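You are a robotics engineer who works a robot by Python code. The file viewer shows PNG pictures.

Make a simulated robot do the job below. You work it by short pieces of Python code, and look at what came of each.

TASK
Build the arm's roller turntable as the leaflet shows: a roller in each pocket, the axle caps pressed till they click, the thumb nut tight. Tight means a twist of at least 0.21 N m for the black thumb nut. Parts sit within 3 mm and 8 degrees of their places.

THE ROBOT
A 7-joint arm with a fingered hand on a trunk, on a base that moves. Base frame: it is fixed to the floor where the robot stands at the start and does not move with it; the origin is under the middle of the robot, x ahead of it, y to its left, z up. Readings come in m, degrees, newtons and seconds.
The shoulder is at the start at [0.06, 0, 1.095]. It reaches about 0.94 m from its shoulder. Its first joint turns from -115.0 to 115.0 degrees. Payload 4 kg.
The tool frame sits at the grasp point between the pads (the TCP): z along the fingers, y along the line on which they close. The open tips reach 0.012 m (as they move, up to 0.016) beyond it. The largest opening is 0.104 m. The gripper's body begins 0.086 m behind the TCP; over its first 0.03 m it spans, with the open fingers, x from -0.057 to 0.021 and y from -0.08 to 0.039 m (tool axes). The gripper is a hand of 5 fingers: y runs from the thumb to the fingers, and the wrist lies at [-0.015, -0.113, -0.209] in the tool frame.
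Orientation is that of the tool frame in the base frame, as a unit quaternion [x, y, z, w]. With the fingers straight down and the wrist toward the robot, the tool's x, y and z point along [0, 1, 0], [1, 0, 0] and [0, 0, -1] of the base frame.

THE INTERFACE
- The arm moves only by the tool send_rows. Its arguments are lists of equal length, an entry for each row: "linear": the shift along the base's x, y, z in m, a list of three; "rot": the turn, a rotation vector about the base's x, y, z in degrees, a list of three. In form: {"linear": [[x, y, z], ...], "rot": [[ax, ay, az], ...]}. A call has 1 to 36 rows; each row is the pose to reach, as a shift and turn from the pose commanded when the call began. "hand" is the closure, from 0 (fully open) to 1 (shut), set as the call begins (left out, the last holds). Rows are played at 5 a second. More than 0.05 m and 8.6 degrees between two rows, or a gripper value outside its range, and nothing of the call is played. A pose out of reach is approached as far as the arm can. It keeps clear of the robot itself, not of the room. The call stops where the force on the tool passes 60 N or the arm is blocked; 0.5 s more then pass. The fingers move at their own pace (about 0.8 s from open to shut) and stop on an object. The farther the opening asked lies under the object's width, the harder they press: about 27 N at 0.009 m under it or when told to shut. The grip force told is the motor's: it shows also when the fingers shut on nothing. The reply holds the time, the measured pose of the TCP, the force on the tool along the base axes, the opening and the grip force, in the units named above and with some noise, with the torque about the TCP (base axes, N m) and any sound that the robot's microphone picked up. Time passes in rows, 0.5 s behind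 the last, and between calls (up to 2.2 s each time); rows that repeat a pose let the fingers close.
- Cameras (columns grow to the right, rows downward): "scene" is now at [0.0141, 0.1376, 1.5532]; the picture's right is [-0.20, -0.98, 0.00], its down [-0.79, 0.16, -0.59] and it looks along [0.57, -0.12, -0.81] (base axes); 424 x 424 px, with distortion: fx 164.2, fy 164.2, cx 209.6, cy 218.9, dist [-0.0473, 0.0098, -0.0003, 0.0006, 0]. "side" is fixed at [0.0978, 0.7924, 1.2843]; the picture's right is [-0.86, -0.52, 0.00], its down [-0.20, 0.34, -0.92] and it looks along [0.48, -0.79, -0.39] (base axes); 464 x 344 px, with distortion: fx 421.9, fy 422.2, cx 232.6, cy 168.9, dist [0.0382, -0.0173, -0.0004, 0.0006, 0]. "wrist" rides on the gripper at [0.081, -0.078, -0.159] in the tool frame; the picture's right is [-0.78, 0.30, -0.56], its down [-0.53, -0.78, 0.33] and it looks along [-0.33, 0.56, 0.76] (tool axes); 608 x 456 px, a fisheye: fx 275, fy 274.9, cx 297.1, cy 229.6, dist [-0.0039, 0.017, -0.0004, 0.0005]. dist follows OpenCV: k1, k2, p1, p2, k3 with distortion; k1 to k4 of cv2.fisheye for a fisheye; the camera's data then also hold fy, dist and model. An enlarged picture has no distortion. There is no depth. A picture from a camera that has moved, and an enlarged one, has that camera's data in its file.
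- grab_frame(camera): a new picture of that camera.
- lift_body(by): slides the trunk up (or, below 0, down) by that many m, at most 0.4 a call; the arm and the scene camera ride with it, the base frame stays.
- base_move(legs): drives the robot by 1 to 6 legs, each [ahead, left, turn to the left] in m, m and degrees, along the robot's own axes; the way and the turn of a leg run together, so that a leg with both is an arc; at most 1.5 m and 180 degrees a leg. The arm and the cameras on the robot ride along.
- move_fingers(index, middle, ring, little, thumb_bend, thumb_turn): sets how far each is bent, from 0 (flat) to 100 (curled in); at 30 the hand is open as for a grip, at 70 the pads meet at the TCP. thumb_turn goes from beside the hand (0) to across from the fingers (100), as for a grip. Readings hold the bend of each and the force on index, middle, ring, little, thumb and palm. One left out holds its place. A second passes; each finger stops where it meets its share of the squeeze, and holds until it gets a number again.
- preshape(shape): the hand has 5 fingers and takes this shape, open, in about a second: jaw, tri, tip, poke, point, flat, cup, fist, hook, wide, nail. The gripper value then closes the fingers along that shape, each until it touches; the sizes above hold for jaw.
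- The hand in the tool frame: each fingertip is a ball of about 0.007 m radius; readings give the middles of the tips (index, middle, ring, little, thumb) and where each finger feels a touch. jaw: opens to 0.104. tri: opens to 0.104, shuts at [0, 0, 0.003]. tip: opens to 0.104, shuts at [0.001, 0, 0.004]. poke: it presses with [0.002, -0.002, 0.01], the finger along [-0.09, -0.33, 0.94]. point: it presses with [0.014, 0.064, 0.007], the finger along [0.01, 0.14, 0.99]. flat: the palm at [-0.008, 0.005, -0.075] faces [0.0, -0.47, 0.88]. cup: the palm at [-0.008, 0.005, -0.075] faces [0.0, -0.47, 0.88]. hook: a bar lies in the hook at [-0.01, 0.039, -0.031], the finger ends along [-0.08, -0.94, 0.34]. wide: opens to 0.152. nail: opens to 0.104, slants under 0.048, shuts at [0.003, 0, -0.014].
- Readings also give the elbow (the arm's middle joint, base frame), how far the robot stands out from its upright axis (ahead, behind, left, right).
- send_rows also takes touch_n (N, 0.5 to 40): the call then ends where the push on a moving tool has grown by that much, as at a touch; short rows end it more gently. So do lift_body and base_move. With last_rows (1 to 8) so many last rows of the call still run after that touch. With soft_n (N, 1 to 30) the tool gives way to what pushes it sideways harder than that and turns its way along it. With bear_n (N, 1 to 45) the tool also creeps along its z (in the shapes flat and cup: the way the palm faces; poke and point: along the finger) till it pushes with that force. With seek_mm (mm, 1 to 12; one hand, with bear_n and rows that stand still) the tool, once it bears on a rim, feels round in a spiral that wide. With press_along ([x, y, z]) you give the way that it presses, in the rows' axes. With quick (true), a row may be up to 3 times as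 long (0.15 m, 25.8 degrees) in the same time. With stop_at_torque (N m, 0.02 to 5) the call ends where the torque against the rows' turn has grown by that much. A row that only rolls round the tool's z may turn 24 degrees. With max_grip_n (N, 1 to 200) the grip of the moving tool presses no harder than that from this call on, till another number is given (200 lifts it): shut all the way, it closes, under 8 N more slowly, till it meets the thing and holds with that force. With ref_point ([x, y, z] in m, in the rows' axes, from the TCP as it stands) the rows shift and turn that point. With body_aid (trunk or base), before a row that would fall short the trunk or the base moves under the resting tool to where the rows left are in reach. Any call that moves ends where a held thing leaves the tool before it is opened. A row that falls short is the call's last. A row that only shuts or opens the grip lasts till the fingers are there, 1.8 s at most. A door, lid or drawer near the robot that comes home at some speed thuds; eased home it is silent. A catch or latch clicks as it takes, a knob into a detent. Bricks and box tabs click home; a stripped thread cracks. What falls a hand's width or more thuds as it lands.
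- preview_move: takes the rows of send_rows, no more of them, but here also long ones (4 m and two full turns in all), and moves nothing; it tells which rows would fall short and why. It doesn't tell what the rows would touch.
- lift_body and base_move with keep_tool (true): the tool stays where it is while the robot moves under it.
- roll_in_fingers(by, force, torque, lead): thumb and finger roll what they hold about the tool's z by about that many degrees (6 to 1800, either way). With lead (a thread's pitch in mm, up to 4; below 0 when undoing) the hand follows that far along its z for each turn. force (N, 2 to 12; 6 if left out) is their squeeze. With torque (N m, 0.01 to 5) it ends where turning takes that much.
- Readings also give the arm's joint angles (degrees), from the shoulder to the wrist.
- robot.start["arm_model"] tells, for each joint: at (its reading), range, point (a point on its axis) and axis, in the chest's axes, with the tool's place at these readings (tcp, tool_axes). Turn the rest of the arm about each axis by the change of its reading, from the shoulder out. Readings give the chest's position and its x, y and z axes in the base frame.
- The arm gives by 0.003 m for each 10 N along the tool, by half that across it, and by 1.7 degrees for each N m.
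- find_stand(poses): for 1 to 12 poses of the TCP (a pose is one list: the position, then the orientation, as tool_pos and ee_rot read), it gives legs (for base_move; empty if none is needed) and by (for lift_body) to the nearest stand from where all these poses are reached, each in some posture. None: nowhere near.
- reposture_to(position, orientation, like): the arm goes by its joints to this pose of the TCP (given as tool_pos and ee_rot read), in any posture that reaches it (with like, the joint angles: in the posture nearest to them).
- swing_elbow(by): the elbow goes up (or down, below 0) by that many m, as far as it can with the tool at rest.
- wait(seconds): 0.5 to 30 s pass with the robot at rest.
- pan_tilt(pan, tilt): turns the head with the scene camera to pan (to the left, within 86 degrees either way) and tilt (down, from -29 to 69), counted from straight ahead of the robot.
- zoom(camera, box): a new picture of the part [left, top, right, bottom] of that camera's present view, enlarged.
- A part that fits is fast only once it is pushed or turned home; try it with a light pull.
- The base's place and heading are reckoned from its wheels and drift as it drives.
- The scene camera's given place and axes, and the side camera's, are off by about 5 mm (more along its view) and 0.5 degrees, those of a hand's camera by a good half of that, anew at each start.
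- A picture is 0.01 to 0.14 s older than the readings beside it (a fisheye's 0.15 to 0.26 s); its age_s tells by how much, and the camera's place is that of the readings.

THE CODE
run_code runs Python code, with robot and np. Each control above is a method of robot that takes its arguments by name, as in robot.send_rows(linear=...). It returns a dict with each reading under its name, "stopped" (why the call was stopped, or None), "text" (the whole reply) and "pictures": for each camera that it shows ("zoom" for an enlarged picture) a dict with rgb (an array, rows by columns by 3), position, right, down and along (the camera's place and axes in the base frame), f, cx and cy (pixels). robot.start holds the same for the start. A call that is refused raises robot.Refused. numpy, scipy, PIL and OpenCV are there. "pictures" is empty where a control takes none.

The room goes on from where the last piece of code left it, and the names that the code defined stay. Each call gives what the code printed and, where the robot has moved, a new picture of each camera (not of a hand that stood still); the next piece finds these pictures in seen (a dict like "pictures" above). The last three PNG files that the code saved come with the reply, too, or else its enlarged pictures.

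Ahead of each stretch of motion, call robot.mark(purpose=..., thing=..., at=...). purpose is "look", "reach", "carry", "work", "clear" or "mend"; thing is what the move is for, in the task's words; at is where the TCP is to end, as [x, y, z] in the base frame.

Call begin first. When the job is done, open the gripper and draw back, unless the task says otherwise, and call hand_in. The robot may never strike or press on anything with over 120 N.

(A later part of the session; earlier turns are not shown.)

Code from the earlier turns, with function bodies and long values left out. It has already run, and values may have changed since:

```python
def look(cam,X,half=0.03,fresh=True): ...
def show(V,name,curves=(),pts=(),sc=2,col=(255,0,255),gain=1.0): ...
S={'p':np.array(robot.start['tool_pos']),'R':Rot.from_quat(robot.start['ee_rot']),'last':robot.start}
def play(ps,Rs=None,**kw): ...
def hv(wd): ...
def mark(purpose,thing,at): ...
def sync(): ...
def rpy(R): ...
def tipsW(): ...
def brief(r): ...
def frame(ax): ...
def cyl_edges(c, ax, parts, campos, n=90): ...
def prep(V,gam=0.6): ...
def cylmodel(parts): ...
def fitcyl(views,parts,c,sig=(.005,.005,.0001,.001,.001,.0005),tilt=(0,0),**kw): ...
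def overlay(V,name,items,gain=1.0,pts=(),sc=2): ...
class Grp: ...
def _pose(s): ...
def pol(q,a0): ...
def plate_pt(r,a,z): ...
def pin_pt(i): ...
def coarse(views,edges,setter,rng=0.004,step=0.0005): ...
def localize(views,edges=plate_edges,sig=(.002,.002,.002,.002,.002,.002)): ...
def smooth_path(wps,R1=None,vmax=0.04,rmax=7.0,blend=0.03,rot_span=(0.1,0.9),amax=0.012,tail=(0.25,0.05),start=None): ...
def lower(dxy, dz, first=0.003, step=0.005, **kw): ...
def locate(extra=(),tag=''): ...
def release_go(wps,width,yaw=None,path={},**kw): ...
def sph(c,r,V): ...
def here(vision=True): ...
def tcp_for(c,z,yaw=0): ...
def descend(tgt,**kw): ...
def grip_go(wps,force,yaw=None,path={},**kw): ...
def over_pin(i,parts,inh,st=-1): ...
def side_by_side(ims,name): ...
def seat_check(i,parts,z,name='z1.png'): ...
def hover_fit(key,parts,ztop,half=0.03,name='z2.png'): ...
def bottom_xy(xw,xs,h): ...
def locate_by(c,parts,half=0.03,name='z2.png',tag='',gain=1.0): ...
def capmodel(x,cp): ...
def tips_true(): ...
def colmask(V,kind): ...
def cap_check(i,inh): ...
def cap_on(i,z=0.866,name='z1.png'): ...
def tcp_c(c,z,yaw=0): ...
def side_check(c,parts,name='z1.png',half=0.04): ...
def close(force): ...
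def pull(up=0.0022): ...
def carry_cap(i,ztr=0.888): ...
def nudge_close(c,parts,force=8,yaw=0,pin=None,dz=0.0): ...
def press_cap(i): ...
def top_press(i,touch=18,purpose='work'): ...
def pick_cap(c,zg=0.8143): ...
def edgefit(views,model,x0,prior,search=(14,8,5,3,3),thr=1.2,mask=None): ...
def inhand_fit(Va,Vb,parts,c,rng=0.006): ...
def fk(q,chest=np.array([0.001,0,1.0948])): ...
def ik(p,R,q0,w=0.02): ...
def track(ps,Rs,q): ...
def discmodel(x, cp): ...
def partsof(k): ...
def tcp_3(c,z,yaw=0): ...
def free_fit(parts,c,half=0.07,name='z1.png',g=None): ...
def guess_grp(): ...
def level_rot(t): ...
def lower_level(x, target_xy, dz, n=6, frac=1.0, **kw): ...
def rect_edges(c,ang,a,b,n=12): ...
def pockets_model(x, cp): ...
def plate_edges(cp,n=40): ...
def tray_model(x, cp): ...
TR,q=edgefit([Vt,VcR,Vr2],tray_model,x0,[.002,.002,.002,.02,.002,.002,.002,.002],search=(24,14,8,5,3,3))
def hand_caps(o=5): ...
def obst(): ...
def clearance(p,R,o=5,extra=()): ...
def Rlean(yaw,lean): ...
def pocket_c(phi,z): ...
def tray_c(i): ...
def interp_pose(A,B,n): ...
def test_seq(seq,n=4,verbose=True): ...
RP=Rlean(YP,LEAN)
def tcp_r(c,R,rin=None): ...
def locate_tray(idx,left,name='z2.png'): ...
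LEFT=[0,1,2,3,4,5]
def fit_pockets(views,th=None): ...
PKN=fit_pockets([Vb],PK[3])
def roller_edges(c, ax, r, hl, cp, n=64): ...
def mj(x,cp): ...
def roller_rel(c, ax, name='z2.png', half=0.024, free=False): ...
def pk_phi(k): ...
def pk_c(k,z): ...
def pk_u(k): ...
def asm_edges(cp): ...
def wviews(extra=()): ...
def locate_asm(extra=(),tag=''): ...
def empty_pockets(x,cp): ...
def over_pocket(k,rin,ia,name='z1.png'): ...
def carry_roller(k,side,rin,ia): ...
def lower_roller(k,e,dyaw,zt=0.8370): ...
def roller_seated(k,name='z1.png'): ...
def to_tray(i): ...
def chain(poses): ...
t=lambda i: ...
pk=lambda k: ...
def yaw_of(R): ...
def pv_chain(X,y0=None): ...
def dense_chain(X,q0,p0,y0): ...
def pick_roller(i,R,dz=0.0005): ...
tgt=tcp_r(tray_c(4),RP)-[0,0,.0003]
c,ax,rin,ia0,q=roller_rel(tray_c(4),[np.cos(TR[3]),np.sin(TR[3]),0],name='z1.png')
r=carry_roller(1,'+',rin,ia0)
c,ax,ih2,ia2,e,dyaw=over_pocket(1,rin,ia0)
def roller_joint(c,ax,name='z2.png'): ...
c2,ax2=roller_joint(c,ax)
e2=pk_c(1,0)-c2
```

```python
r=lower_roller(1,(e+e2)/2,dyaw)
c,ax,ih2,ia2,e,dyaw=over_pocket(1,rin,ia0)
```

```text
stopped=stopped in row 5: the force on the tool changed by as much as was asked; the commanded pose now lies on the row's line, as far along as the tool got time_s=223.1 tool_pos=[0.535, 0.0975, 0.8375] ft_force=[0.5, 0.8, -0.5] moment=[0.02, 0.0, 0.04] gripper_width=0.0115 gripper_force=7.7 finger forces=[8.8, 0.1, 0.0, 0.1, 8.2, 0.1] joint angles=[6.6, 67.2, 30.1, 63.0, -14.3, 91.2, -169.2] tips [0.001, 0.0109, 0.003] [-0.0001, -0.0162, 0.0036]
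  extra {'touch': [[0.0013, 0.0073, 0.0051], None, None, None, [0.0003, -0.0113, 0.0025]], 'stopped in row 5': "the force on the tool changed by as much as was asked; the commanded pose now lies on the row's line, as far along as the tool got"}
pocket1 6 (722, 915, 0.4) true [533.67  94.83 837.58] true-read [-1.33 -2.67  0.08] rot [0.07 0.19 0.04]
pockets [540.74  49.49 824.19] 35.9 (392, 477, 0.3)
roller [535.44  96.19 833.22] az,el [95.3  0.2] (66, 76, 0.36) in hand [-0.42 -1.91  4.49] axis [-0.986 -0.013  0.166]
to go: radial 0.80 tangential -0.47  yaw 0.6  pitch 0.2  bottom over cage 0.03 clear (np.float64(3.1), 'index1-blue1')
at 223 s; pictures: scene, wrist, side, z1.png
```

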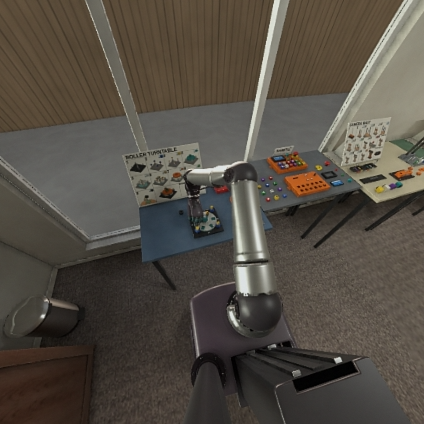

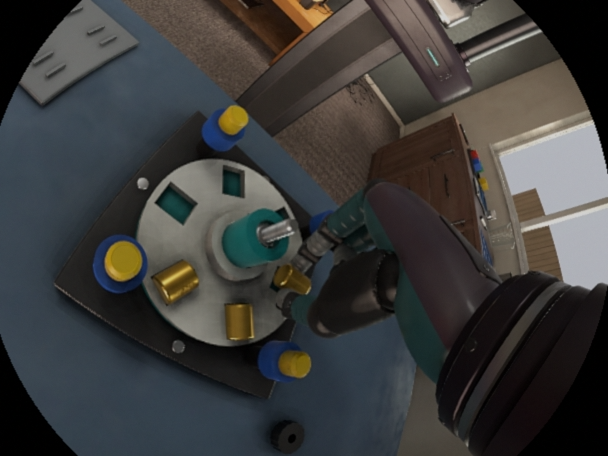

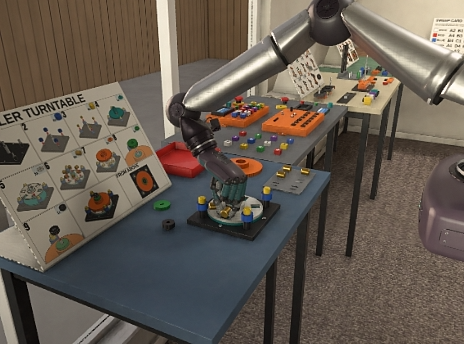

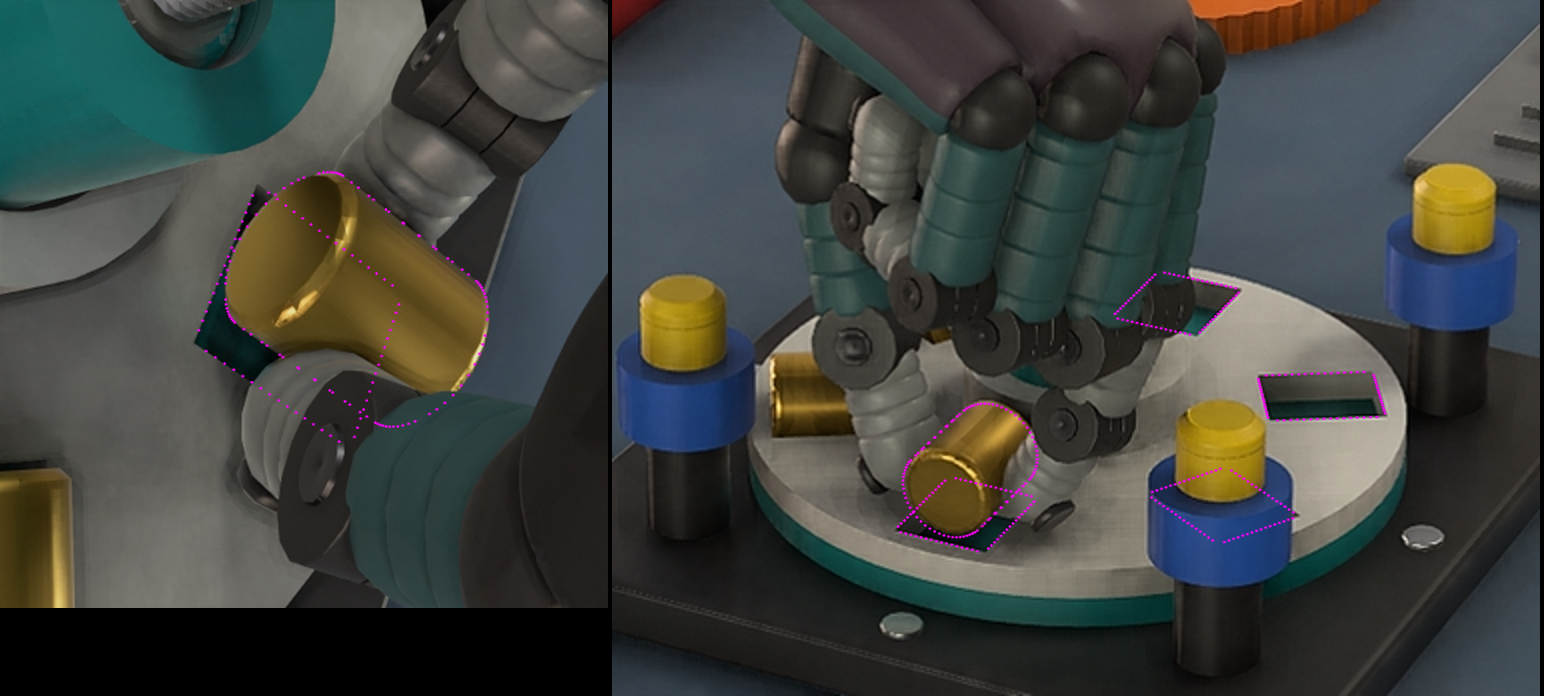

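```python
S['p']=S['true'].copy(); tgt=S['p']+np.r_[e[:2],0]; mark('carry','brass roller',tgt)
r=play([tgt]); brief(r)
c,ax,ih2,ia2,e,dyaw=over_pocket(1,rin,ia0)
if abs(e@pk_u(1))<0.0005 and np.linalg.norm(e[:2])<0.0012:
    mark('clear','brass roller',S['p']); r=play([S['p']],hand=hv(0.026)); brief(r); roller_seated(1,name='z2.png')
```

```text
stopped=None time_s=223.6 tool_pos=[0.5349, 0.098, 0.8376] ft_force=[0.2, -0.2, -0.8] moment=[0.0, -0.03, -0.05] gripper_width=0.0115 gripper_force=7.7 finger forces=[8.1, 0.1, 0.0, 0.1, 8.2, 0.0] joint angles=[6.6, 67.2, 30.1, 63.1, -14.3, 91.1, -169.2] tips [0.001, 0.0109, 0.003] [-0.0001, -0.0162, 0.0036]
  extra {'touch': [[0.0008, 0.0068, 0.0042], None, None, None, [0.0002, -0.0112, 0.0031]]}
pocket1 6 (731, 936, 0.4) true [533.52  94.68 837.65] true-read [-1.38 -3.32  0.05] rot [0.06 0.17 0.04]
pockets [540.75  49.48 824.19] 35.92 (394, 484, 0.3)
roller [535.31  96.02 833.38] az,el [95.2  0.4] (65, 76, 0.38) in hand [-0.41 -1.93  4.41] axis [-0.987 -0.014  0.162]
to go: radial 0.95 tangential -0.60  yaw 0.7  pitch 0.4  bottom over cage 0.18 clear (np.float64(3.1), 'index1-blue1')
at 224 s; pictures: scene, wrist, side, z1.png
```

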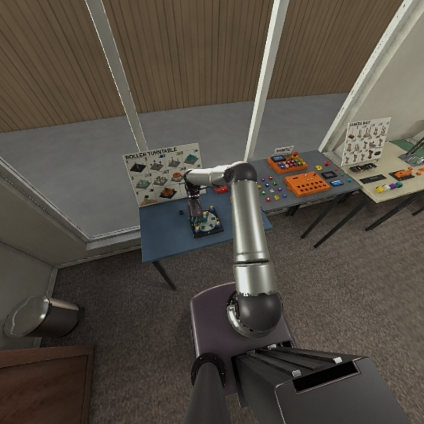

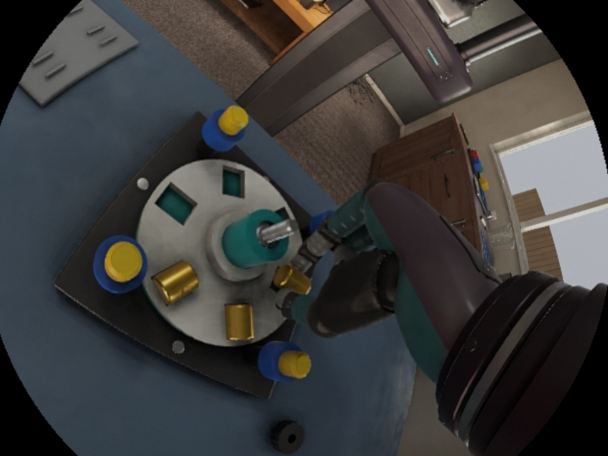

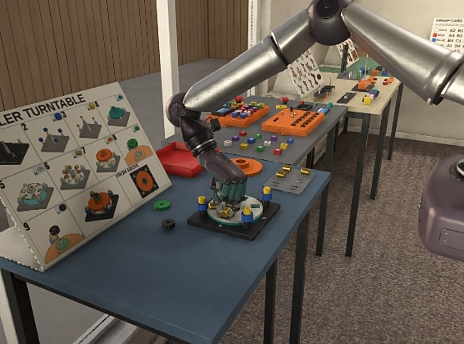

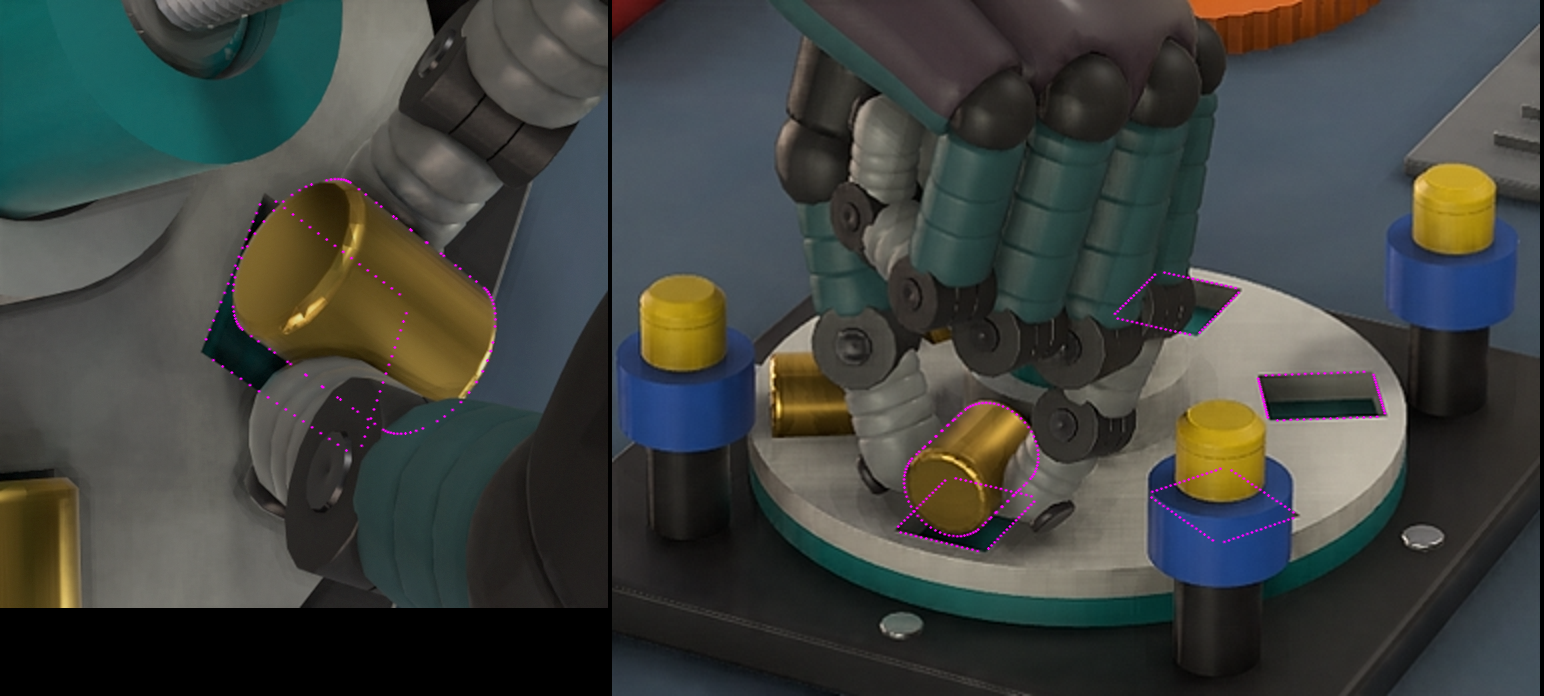

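```python
c,ax,ih2,ia2,e,dyaw=over_pocket(1,rin,ia0); print(S['last']['tool_pos'],S['last']['time_s'])
c2,ax2=roller_joint(c,ax); print((pk_c(1,0)-c2)*1000)
```

```text
pocket1 6 (739, 934, 0.39) true [533.52  94.68 837.66] true-read [-1.38 -3.32  0.06] rot [0.06 0.17 0.04]
pockets [540.72  49.48 824.19] 35.95 (398, 483, 0.3)
roller [535.27  96.05 833.33] az,el [95.4  0.2] (68, 79, 0.39) in hand [-0.43 -1.9   4.46] axis [-0.986 -0.011  0.165]
to go: radial 0.92 tangential -0.60  yaw 0.5  pitch 0.2  bottom over cage 0.14 clear (np.float64(3.1), 'index1-blue1')
[0.5349, 0.098, 0.8376] 223.6
joint [535.38  95.92 833.5 ] [95.8 -0.7] (140, 172, 0.32) in hand [-0.33 -1.99  4.27]
[   0.3899    1.1024 -833.4989]
at 224 s; pictures: z1.png, z2.png
```

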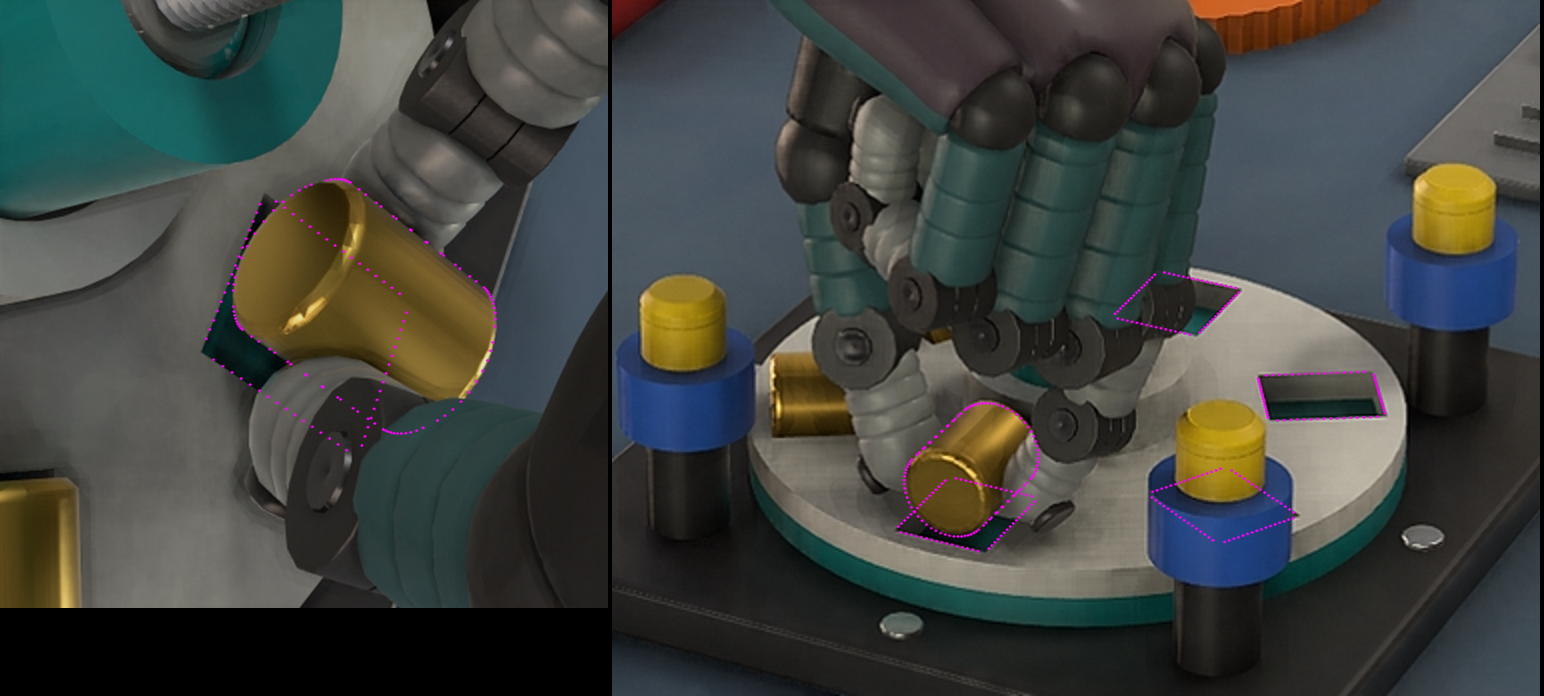

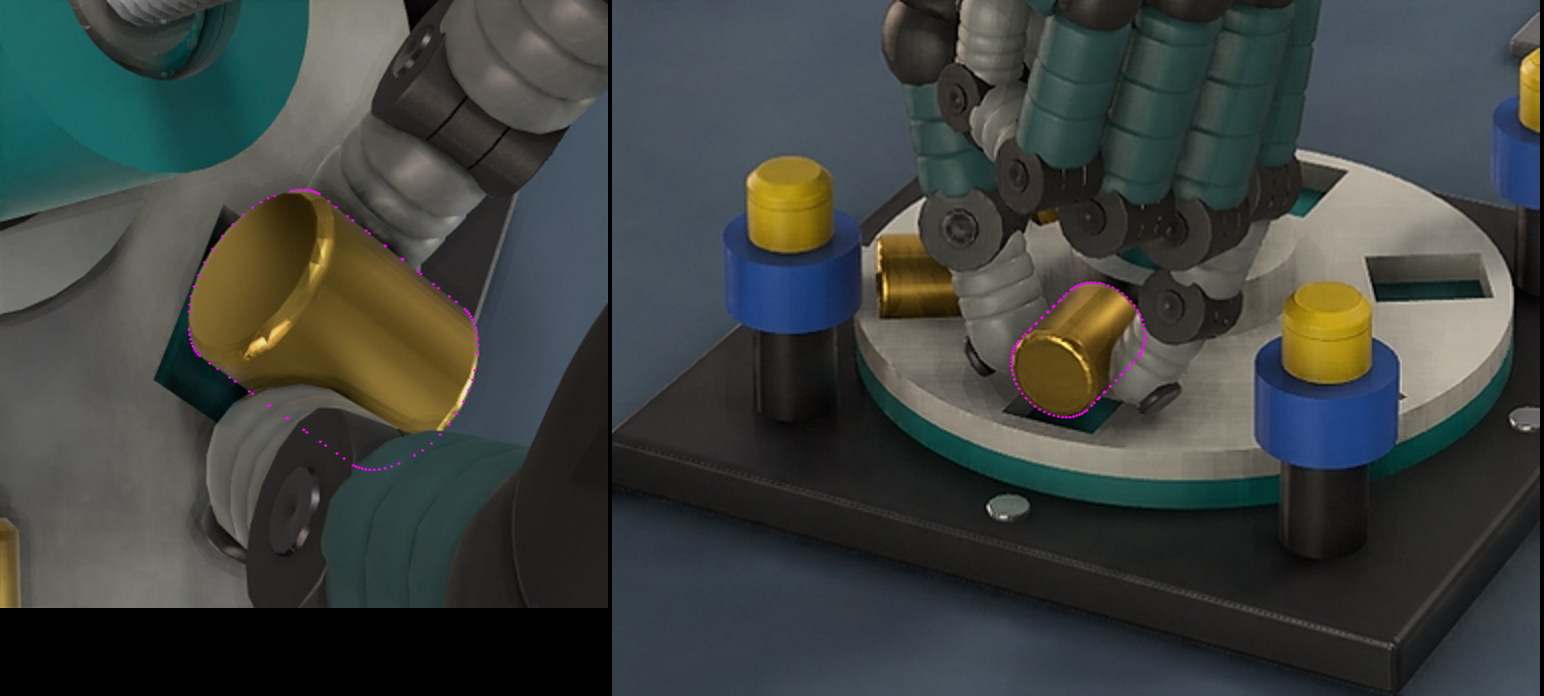

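```python
S['p']=S['true'].copy(); tgt=S['p']+np.array([0.0004,0.0012,0]); mark('carry','brass roller',tgt)
r=play([tgt,tgt]); brief(r)
c,ax,ih2,ia2,e,dyaw=over_pocket(1,rin,ia0)
if abs(e@pk_u(1))<0.00055 and np.linalg.norm(e[:2])<0.0012:
    mark('clear','brass roller',S['p']); r=play([S['p']],hand=hv(0.026)); brief(r); roller_seated(1,name='z2.png')
```

```text
stopped=None time_s=224.1 tool_pos=[0.5357, 0.1007, 0.8368] ft_force=[-0.1, 0.9, -0.4] moment=[0.0, 0.01, -0.03] gripper_width=0.0115 gripper_force=7.7 finger forces=[8.0, 0.0, 0.1, 0.1, 8.0, 0.0] joint angles=[6.4, 67.4, 30.2, 62.7, -14.3, 91.3, -169.1] tips [0.001, 0.0109, 0.003] [-0.0001, -0.0162, 0.0036]
  extra {'touch': [[0.0009, 0.0069, 0.0035], None, None, None, [-0.0008, -0.0112, 0.0026]]}
pocket1 6 (709, 886, 0.36) true [534.35  96.21 837.85] true-read [-1.35 -4.49  1.05] rot [ 0.04  0.11 -0.04]
pockets [540.74  49.48 824.18] 35.9 (400, 491, 0.29)
roller [536.14  97.54 833.58] az,el [95.3  0. ] (66, 76, 0.32) in hand [-0.4  -1.93  4.4 ] axis [-0.986 -0.012  0.168]
to go: radial -0.47 tangential 0.36  yaw 0.6  pitch 0.0  bottom over cage 0.39 clear (np.float64(3.2), 'index1-blue1')
stopped=None time_s=225.6 tool_pos=[0.5358, 0.1007, 0.837] ft_force=[0.0, -0.6, 0.3] moment=[0.0, -0.01, 0.03] gripper_width=0.0255 gripper_force=0.1 finger forces=[0.0, 0.0, 0.0, 0.0, 0.1, 0.1] joint angles=[6.3, 67.4, 30.2, 62.6, -14.3, 91.3, -169.1] tips [-0.0002, 0.0212, 0.0038] [0.0, -0.0213, 0.0025]
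  extra {'mean force': [0.05, 0.05, -0.13]}
seated1 6 (750, 954, 0.38) true [534.65  97.17 838.03] true-read [-1.15 -3.53  1.03] rot [ 0.06  0.15 -0.03]
pockets [540.69  49.55 824.2 ] 35.94 (272, 339, 0.3)
roller [535.87  99.44 826.93] az,el [97.4  2.6] (41, 90, 1.12) in hand [-0.23 -1.47 11.29] axis [-0.992  0.024  0.125]
off [ 0.12  2.34 -0.07]
at 226 s; pictures: scene, wrist, side, z1.png, z2.png
```

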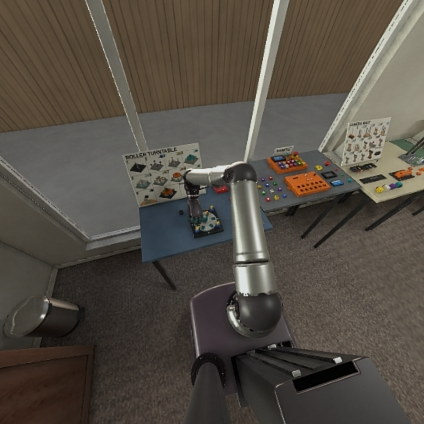

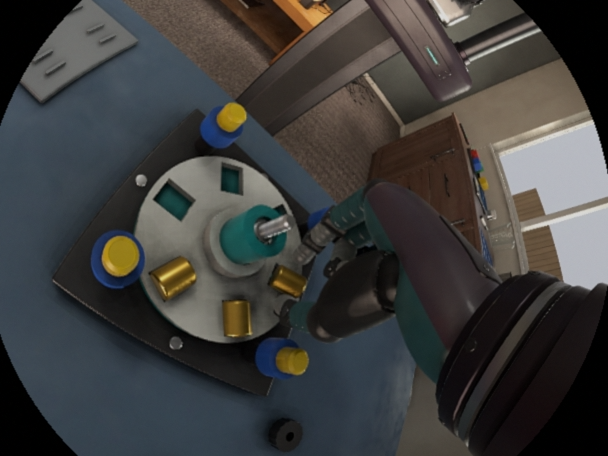

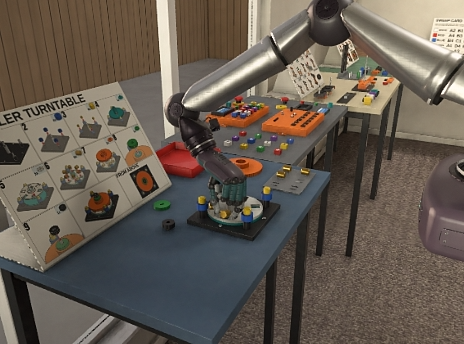

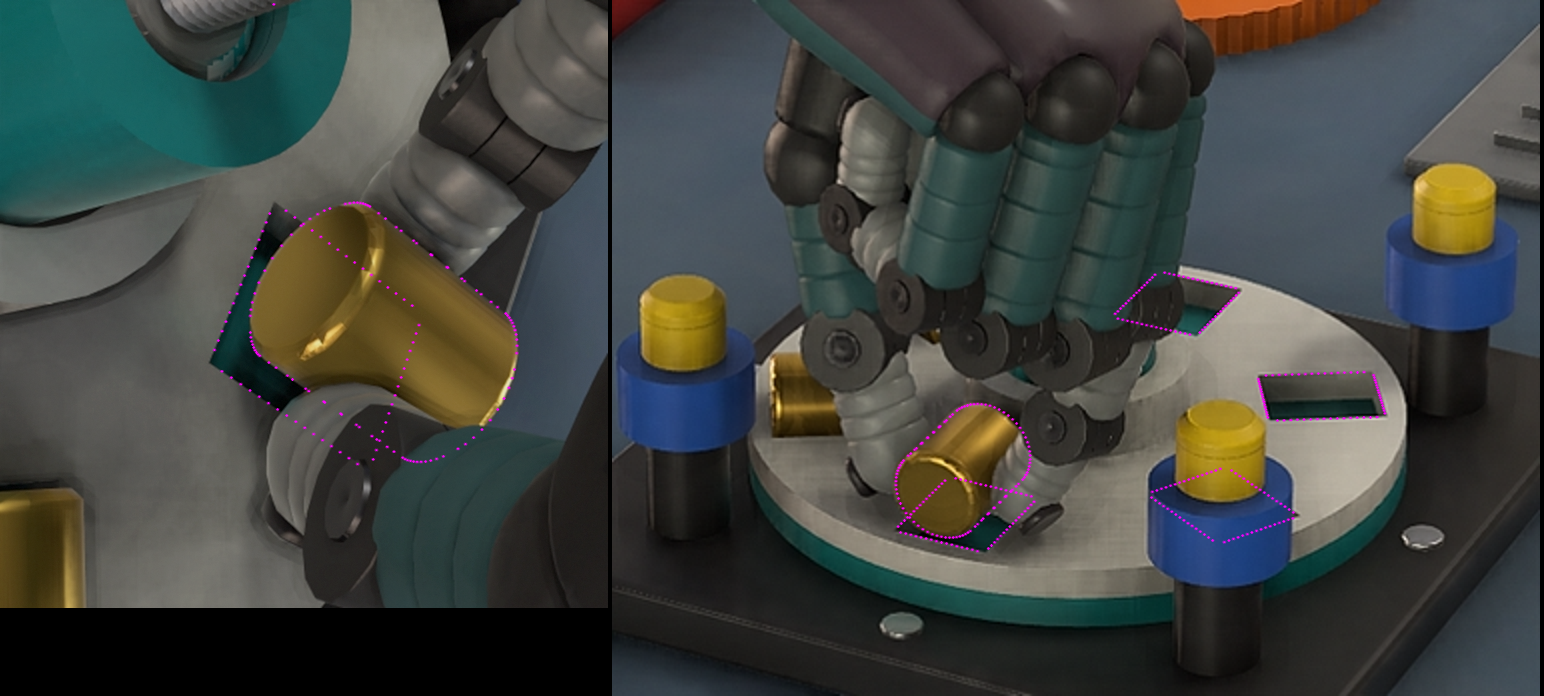

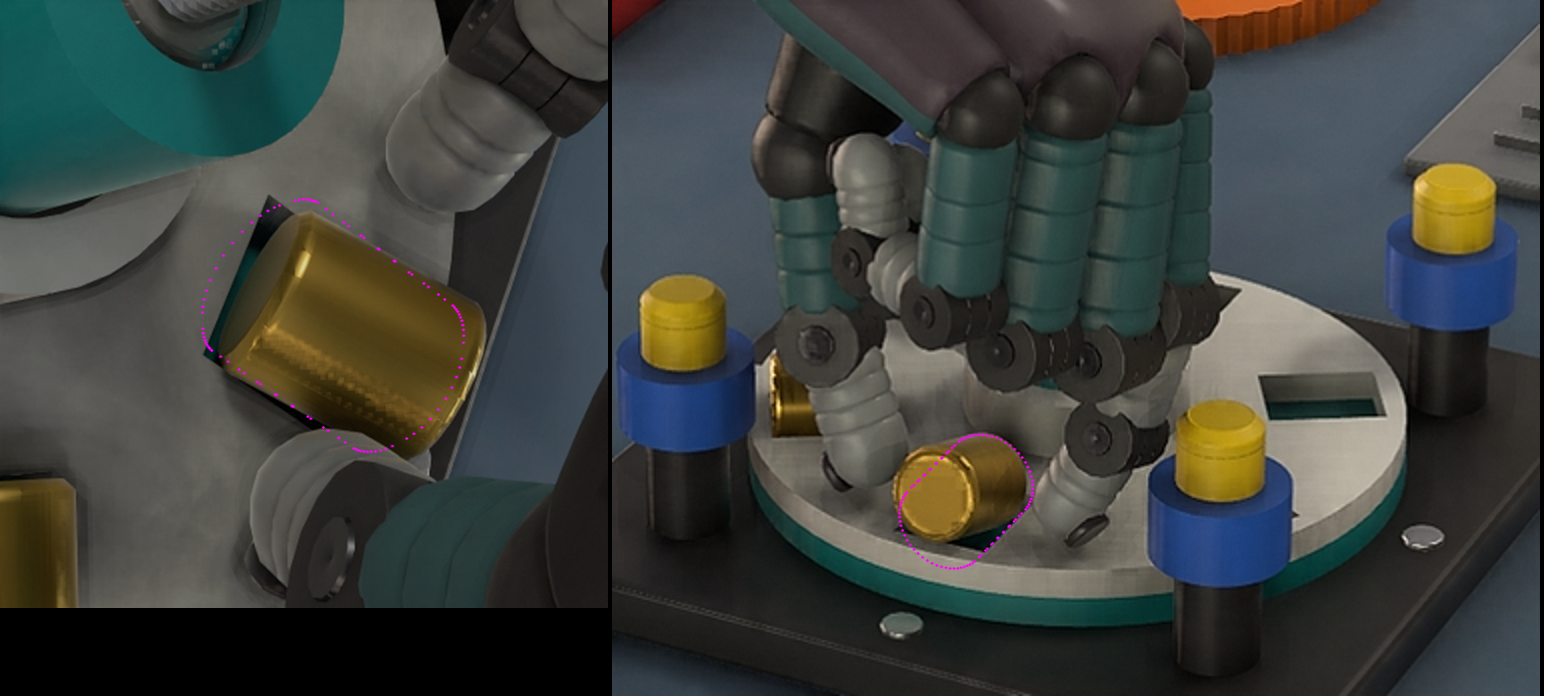

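```python
u=pk_u(1); v=np.array([-u[1],u[0],0]); el=np.radians(16)
c2,ax2=roller_joint(pk_c(1,0.8298)-u*0.0005,u*np.cos(el)+np.array([0,0,np.sin(el)]))
d=c2-pk_c(1,0.827); print('radial,tang,up',d@u*1000,d@v*1000,d[2]*1000)
tt=tips_true()
for i in (0,4): d=tt[i]-pk_c(1,0.827); print(i,'radial,tang,up',d@u*1000,d@v*1000,d[2]*1000)
```

```text
joint [535.96  96.92 829.73] [97.6 18.1] (95, 184, 0.94) in hand [ 1.78 -1.29  8.1 ]
radial,tang,up -0.20156649158120818 -0.19321587748312802 2.7347920438872686
0 radial,tang,up 1.867955624597159 22.29193461859662 7.510982610012151
4 radial,tang,up 1.5256179797570586 -20.2113059012717 8.667421215021175
at 226 s; pictures: z2.png
```

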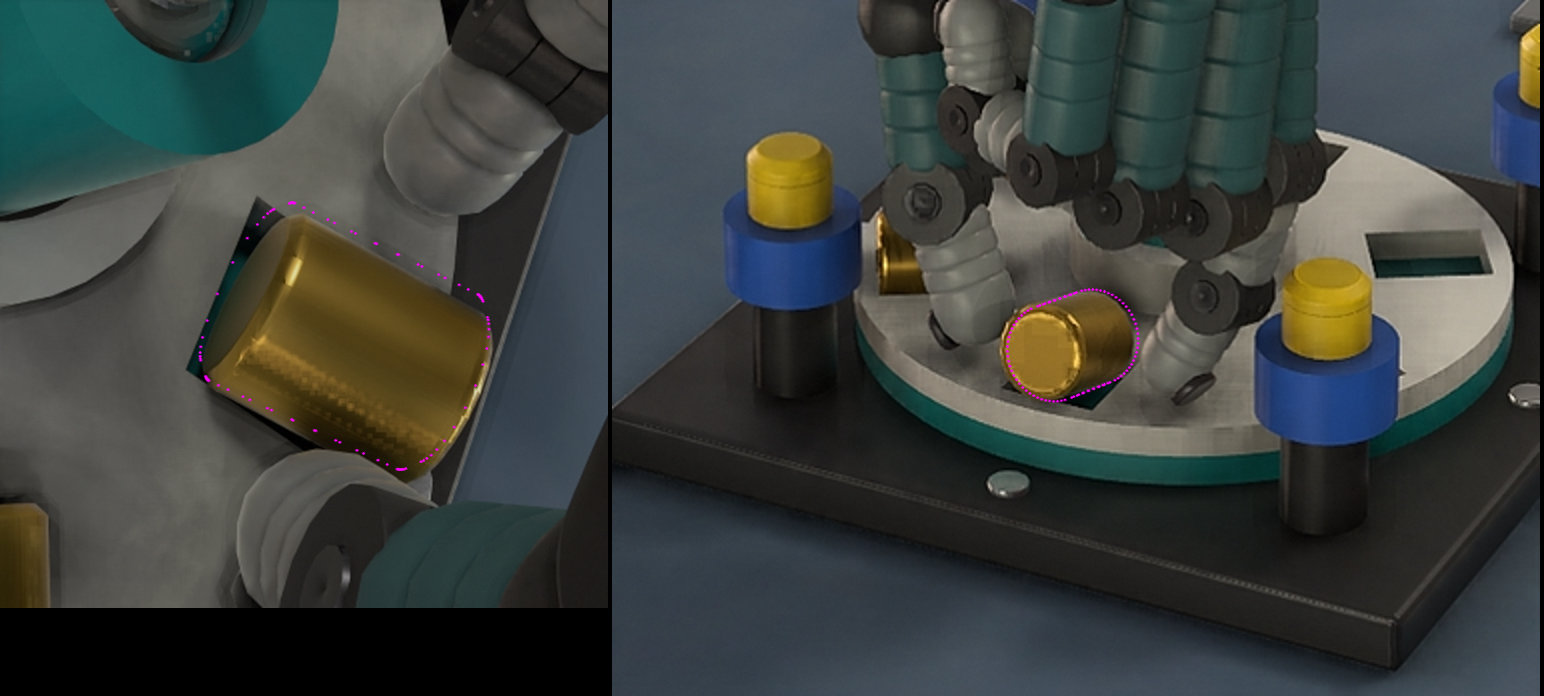

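```python
S['p']=S['true'].copy(); p0=S['p'].copy(); tgt=p0-u*0.0028-v*0.0003-[0,0,.0004]; mark('mend','brass roller',tgt)
r=close(4)
r=play([p0+(tgt-p0)*f for f in (.5,1,1)],touch_n=5); brief(r)
sync(); Vp=look('wrist',pk_c(1,0.828),0.03,fresh=False); g=locate_asm([Vp],tag='mend'); Vb=look('side',pk_c(1,.83),0.03)
cur=lambda V:[roller_edges(pk_c(1,.827),pk_u(1),0,0,V.pose()[1])[0]]
side_by_side([show(Vp,None,curves=cur(Vp),sc=1,gain=1.2),show(Vb,None,curves=cur(Vb),sc=2)],'z1.png')
```

```text
stopped=None time_s=227.1 tool_pos=[0.5358, 0.1006, 0.8371] ft_force=[-0.1, 0.2, -0.4] moment=[0.01, -0.01, 0.0] gripper_width=0.0129 gripper_force=3.8 finger forces=[4.3, 0.0, 0.0, 0.0, 4.1, 0.1] joint angles=[6.4, 67.4, 30.2, 62.6, -14.3, 91.3, -169.1] tips [0.0011, 0.0116, 0.0041] [-0.0003, -0.0156, 0.0033]
  extra {'mean force': [-0.17, 0.19, 0.03], 'touch': [[-0.0003, 0.007, 0.0048], None, None, None, [-0.0011, -0.01, 0.0048]]}
stopped=None time_s=227.9 tool_pos=[0.5358, 0.0987, 0.8364] ft_force=[0.1, 0.7, 2.6] moment=[0.02, -0.06, 0.02] gripper_width=0.0109 gripper_force=4.0 finger forces=[4.6, 0.0, 0.0, 0.0, 5.9, 0.0] joint angles=[6.5, 67.5, 30.1, 62.6, -14.4, 91.3, -169.3] tips [0.0011, 0.0116, 0.0041] [-0.0003, -0.0156, 0.0033]
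  extra {'touch': [[-0.0001, 0.0066, 0.0057], None, None, None, [0.0006, -0.012, 0.0072]]}
mend 5 (375, 501, 0.42) true [534.56  96.28 837.91] true-read [-1.24 -2.42  1.51] rot [0.04 0.16 0.02]
at 228 s; pictures: scene, wrist, side, z1.png
```

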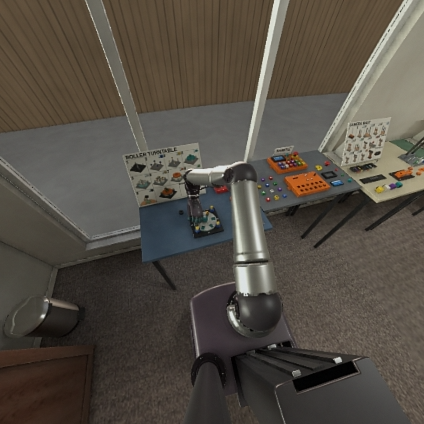

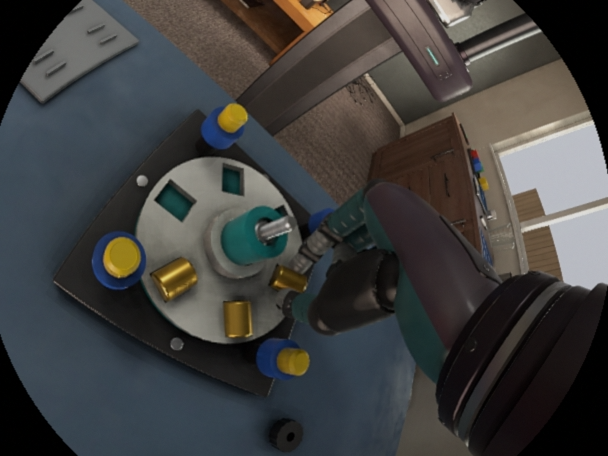

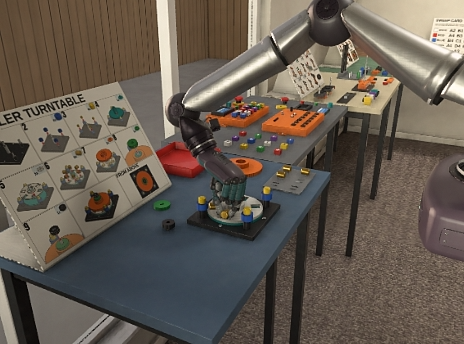

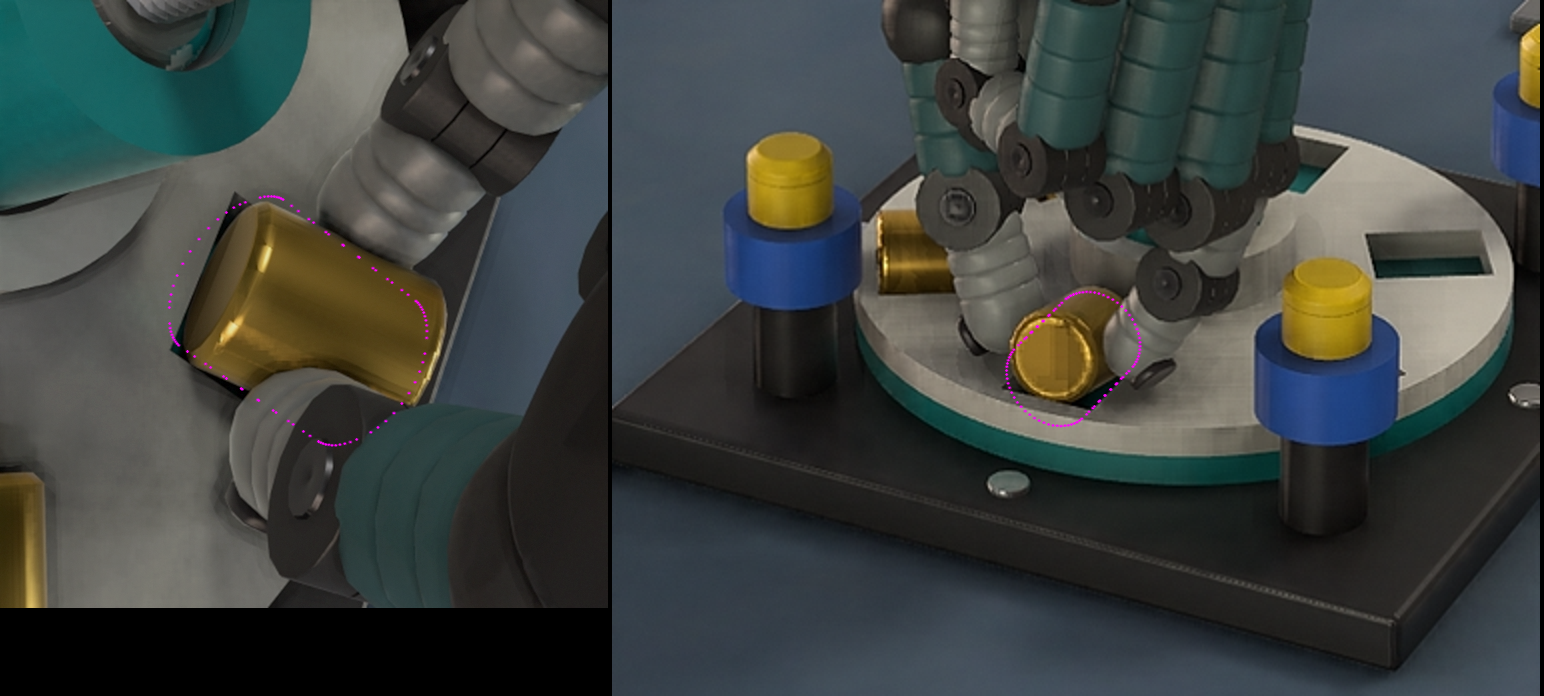

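```python
el=np.radians(15)
c2,ax2=roller_joint(pk_c(1,0.8295)-u*0.001,u*np.cos(el)+np.array([0,0,np.sin(el)]))
d=c2-pk_c(1,0.827); print('radial,tang,up',d@u*1000,d@v*1000,d[2]*1000)
n=np.array([0,0,1.])-ax2*ax2[2]; n/=np.linalg.norm(n)
for s in (1,-1):
    b=c2+s*0.011*ax2-0.009*n-pk_c(1,0); print('bottom corner',s,b@u*1000,b[2])
print(PKN)
```

```text
joint [535.72  96.42 829.59] [98.1 14.7] (117, 172, 0.52) in hand [ 1.4  -1.17  8.2 ]
radial,tang,up -0.676468013994677 0.10025849237507616 2.5869471975584757
bottom corner 1 12.240908923329807 0.8236781605931742
bottom corner -1 -9.022199083092076 0.8180867836848336
[0.5407 0.0496 0.8242 0.6272 0.0478 0.0114 0.0093]
at 228 s; pictures: z2.png
```

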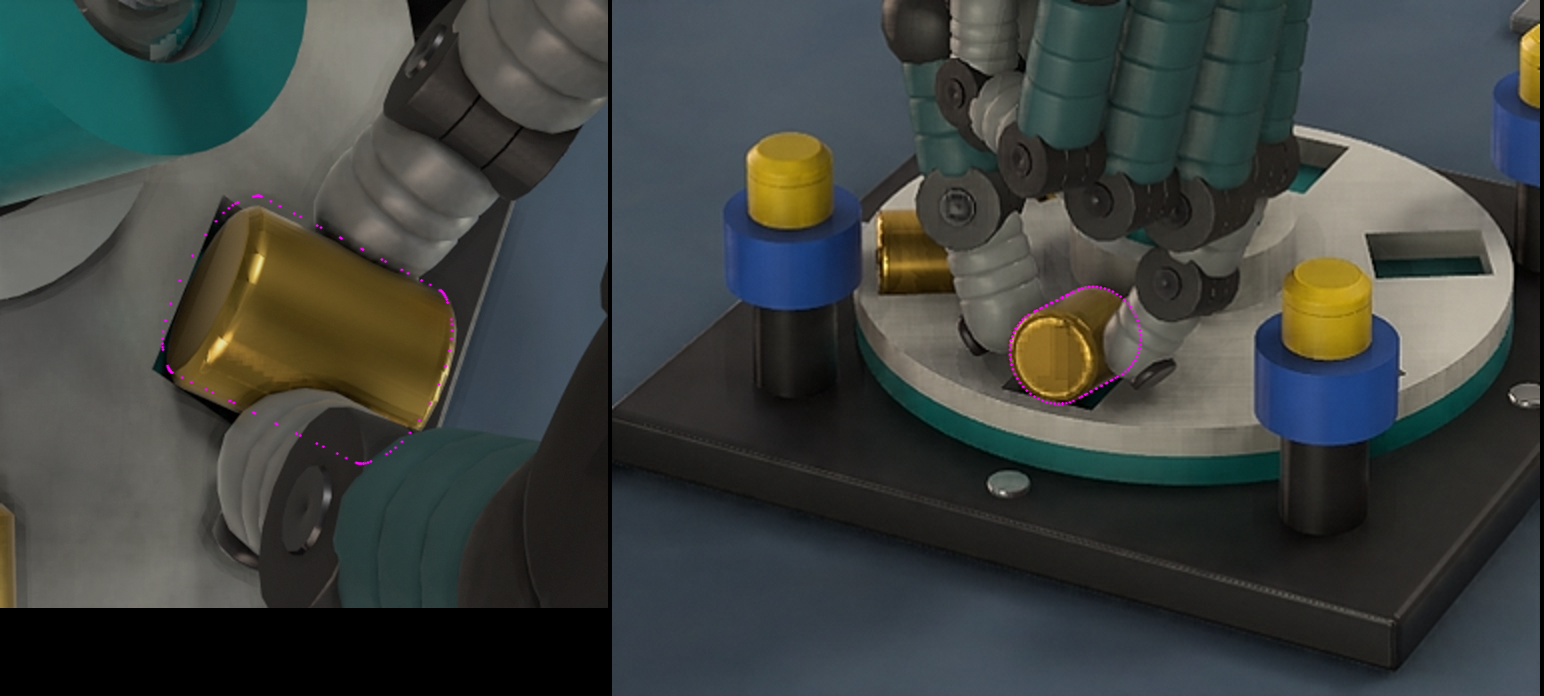

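```python
p0=S['true'].copy(); S['p']=p0.copy(); tgt=p0-u*0.0013-[0,0,.0002]; mark('mend','brass roller',tgt)
r=play([p0+(tgt-p0)*f for f in (.6,1,1,1)],touch_n=5); brief(r)
def check_mend(k=1,el=10):
    sync(); Vp=look('wrist',pk_c(k,0.828),0.03,fresh=False); g=locate_asm([Vp],tag='mend'); u=pk_u(k); v=np.array([-u[1],u[0],0]); el=np.radians(el)
    c2,ax2=roller_joint(pk_c(k,0.827+0.011*np.sin(el))-u*0.001*np.sin(el)/.25,u*np.cos(el)+np.array([0,0,np.sin(el)]))
    d=c2-pk_c(k,0.827); print('radial,tang,up',d@u*1000,d@v*1000,d[2]*1000)
    n=np.array([0,0,1.])-ax2*ax2[2]; n/=np.linalg.norm(n)
    for s in (1,-1):
        b=c2+s*0.011*ax2-0.009*n-pk_c(k,0); print('bottom corner',s,b@u*1000,b[2])
check_mend()
```

```text
stopped=None time_s=228.9 tool_pos=[0.5375, 0.0976, 0.8365] ft_force=[-0.6, 1.7, 2.2] moment=[-0.01, 0.0, 0.0] gripper_width=0.0108 gripper_force=3.7 finger forces=[4.6, 0.1, 0.0, 0.1, 5.0, 0.0] joint angles=[6.6, 67.5, 30.1, 62.5, -14.4, 91.4, -169.4] tips [0.0011, 0.0116, 0.0041] [-0.0003, -0.0156, 0.0033]
  extra {'mean force': [-0.47, 1.45, 1.92], 'touch': [[0.0006, 0.0077, 0.0055], None, None, None, [0.0003, -0.0111, 0.0062]]}
mend 5 (326, 481, 0.51) true [535.27  94.31 837.45] true-read [-2.23 -3.29  0.95] rot [0.07 0.09 0.05]
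joint [536.52  95.25 829.03] [99.1 12.7] (118, 165, 0.49) in hand [ 0.63 -1.36  8.44]
radial,tang,up -1.9176503443998416 -0.5788016557099758 2.028573651875698
bottom corner 1 10.775985346553433 0.8226751764963701
bottom corner -1 -10.649074257714005 0.8178248759114982
at 229 s; pictures: scene, wrist, side, z2.png
```

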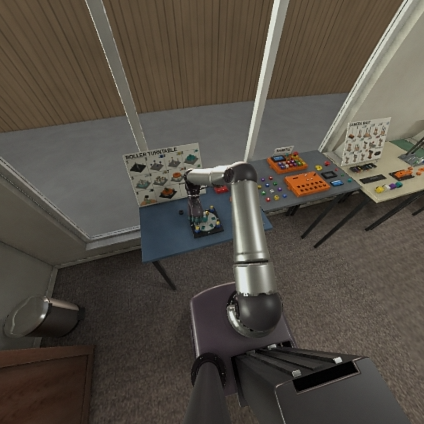

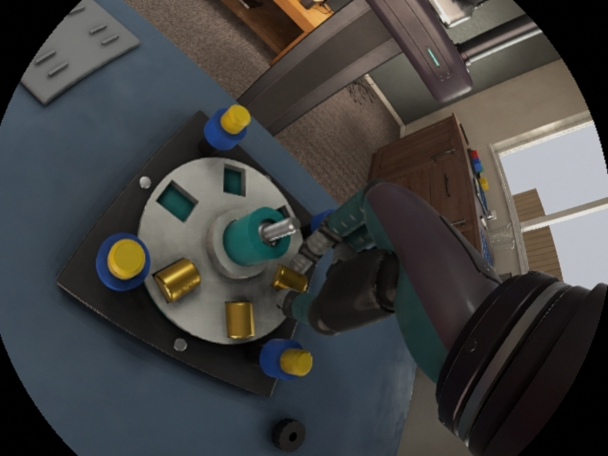

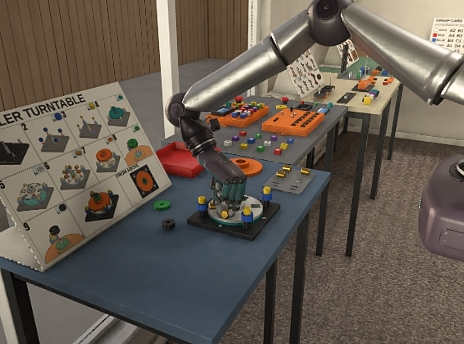

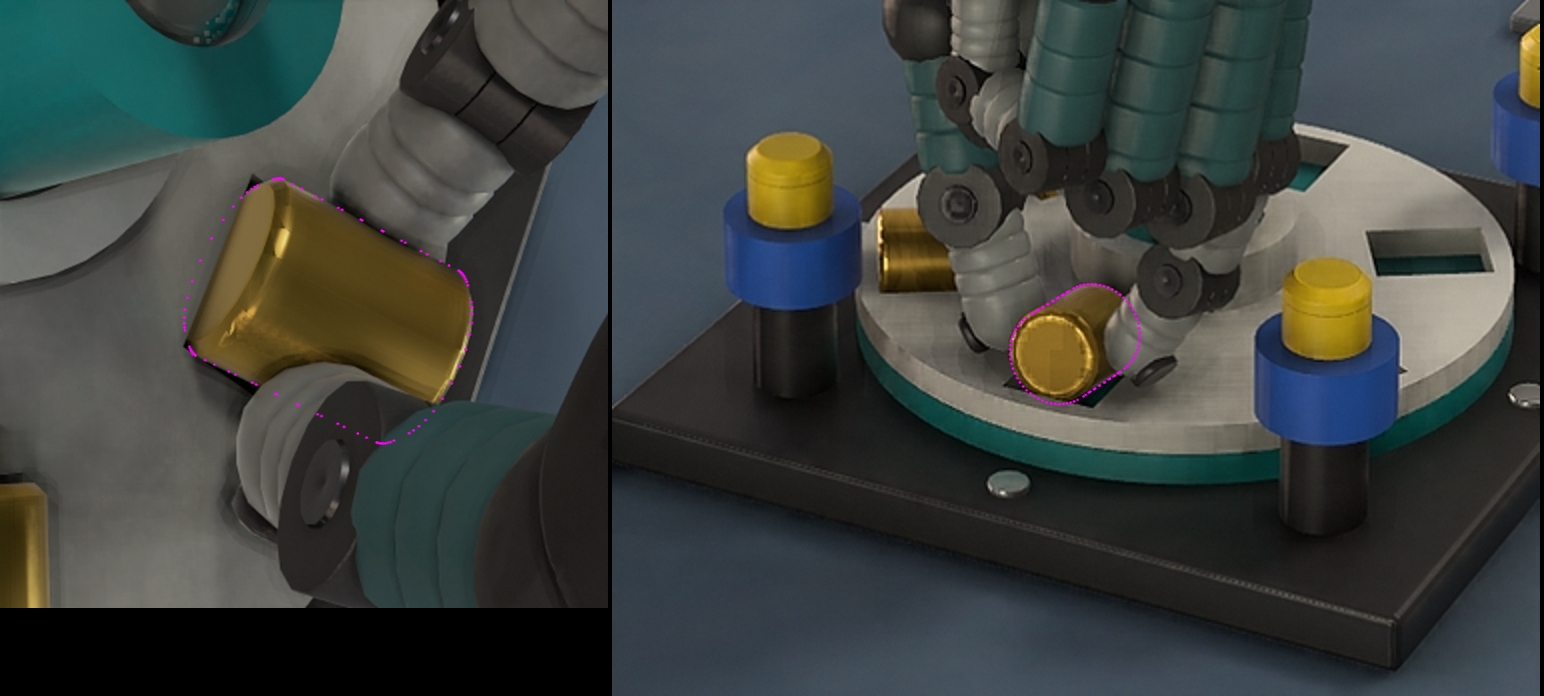

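```python
mark('clear','brass roller',S['p']); r=play([S['p']],hand=hv(0.026)); brief(r); roller_seated(1,name='z1.png')
```

```text
stopped=None time_s=230.4 tool_pos=[0.538, 0.0957, 0.8352] ft_force=[1.3, 1.3, 0.5] moment=[0.02, 0.0, 0.01] gripper_width=0.029 gripper_force=3.4 finger forces=[0.0, 0.1, 0.0, 0.0, 0.3, 0.0] joint angles=[6.6, 67.5, 30.1, 62.6, -14.5, 91.3, -169.4] tips [0.0002, 0.0198, 0.0032] [0.0007, -0.0174, 0.0018]
  extra {'mean force': [-0.12, 0.43, 1.91]}
seated1 6 (743, 999, 0.45) true [535.48  93.49 837.18] true-read [-2.52 -2.21  1.98] rot [0.14 0.05 0.01]
pockets [540.9   48.76 824.22] 35.96 (276, 329, 0.26)
roller [536.72  96.27 826.64] az,el [95.5  1.7] (55, 86, 0.63) in hand [-0.83 -1.53 10.83] axis [-0.99  -0.009  0.14 ]
off [ 0.78 -0.03 -0.36]
at 230 s; pictures: scene, wrist, side, z1.png
```

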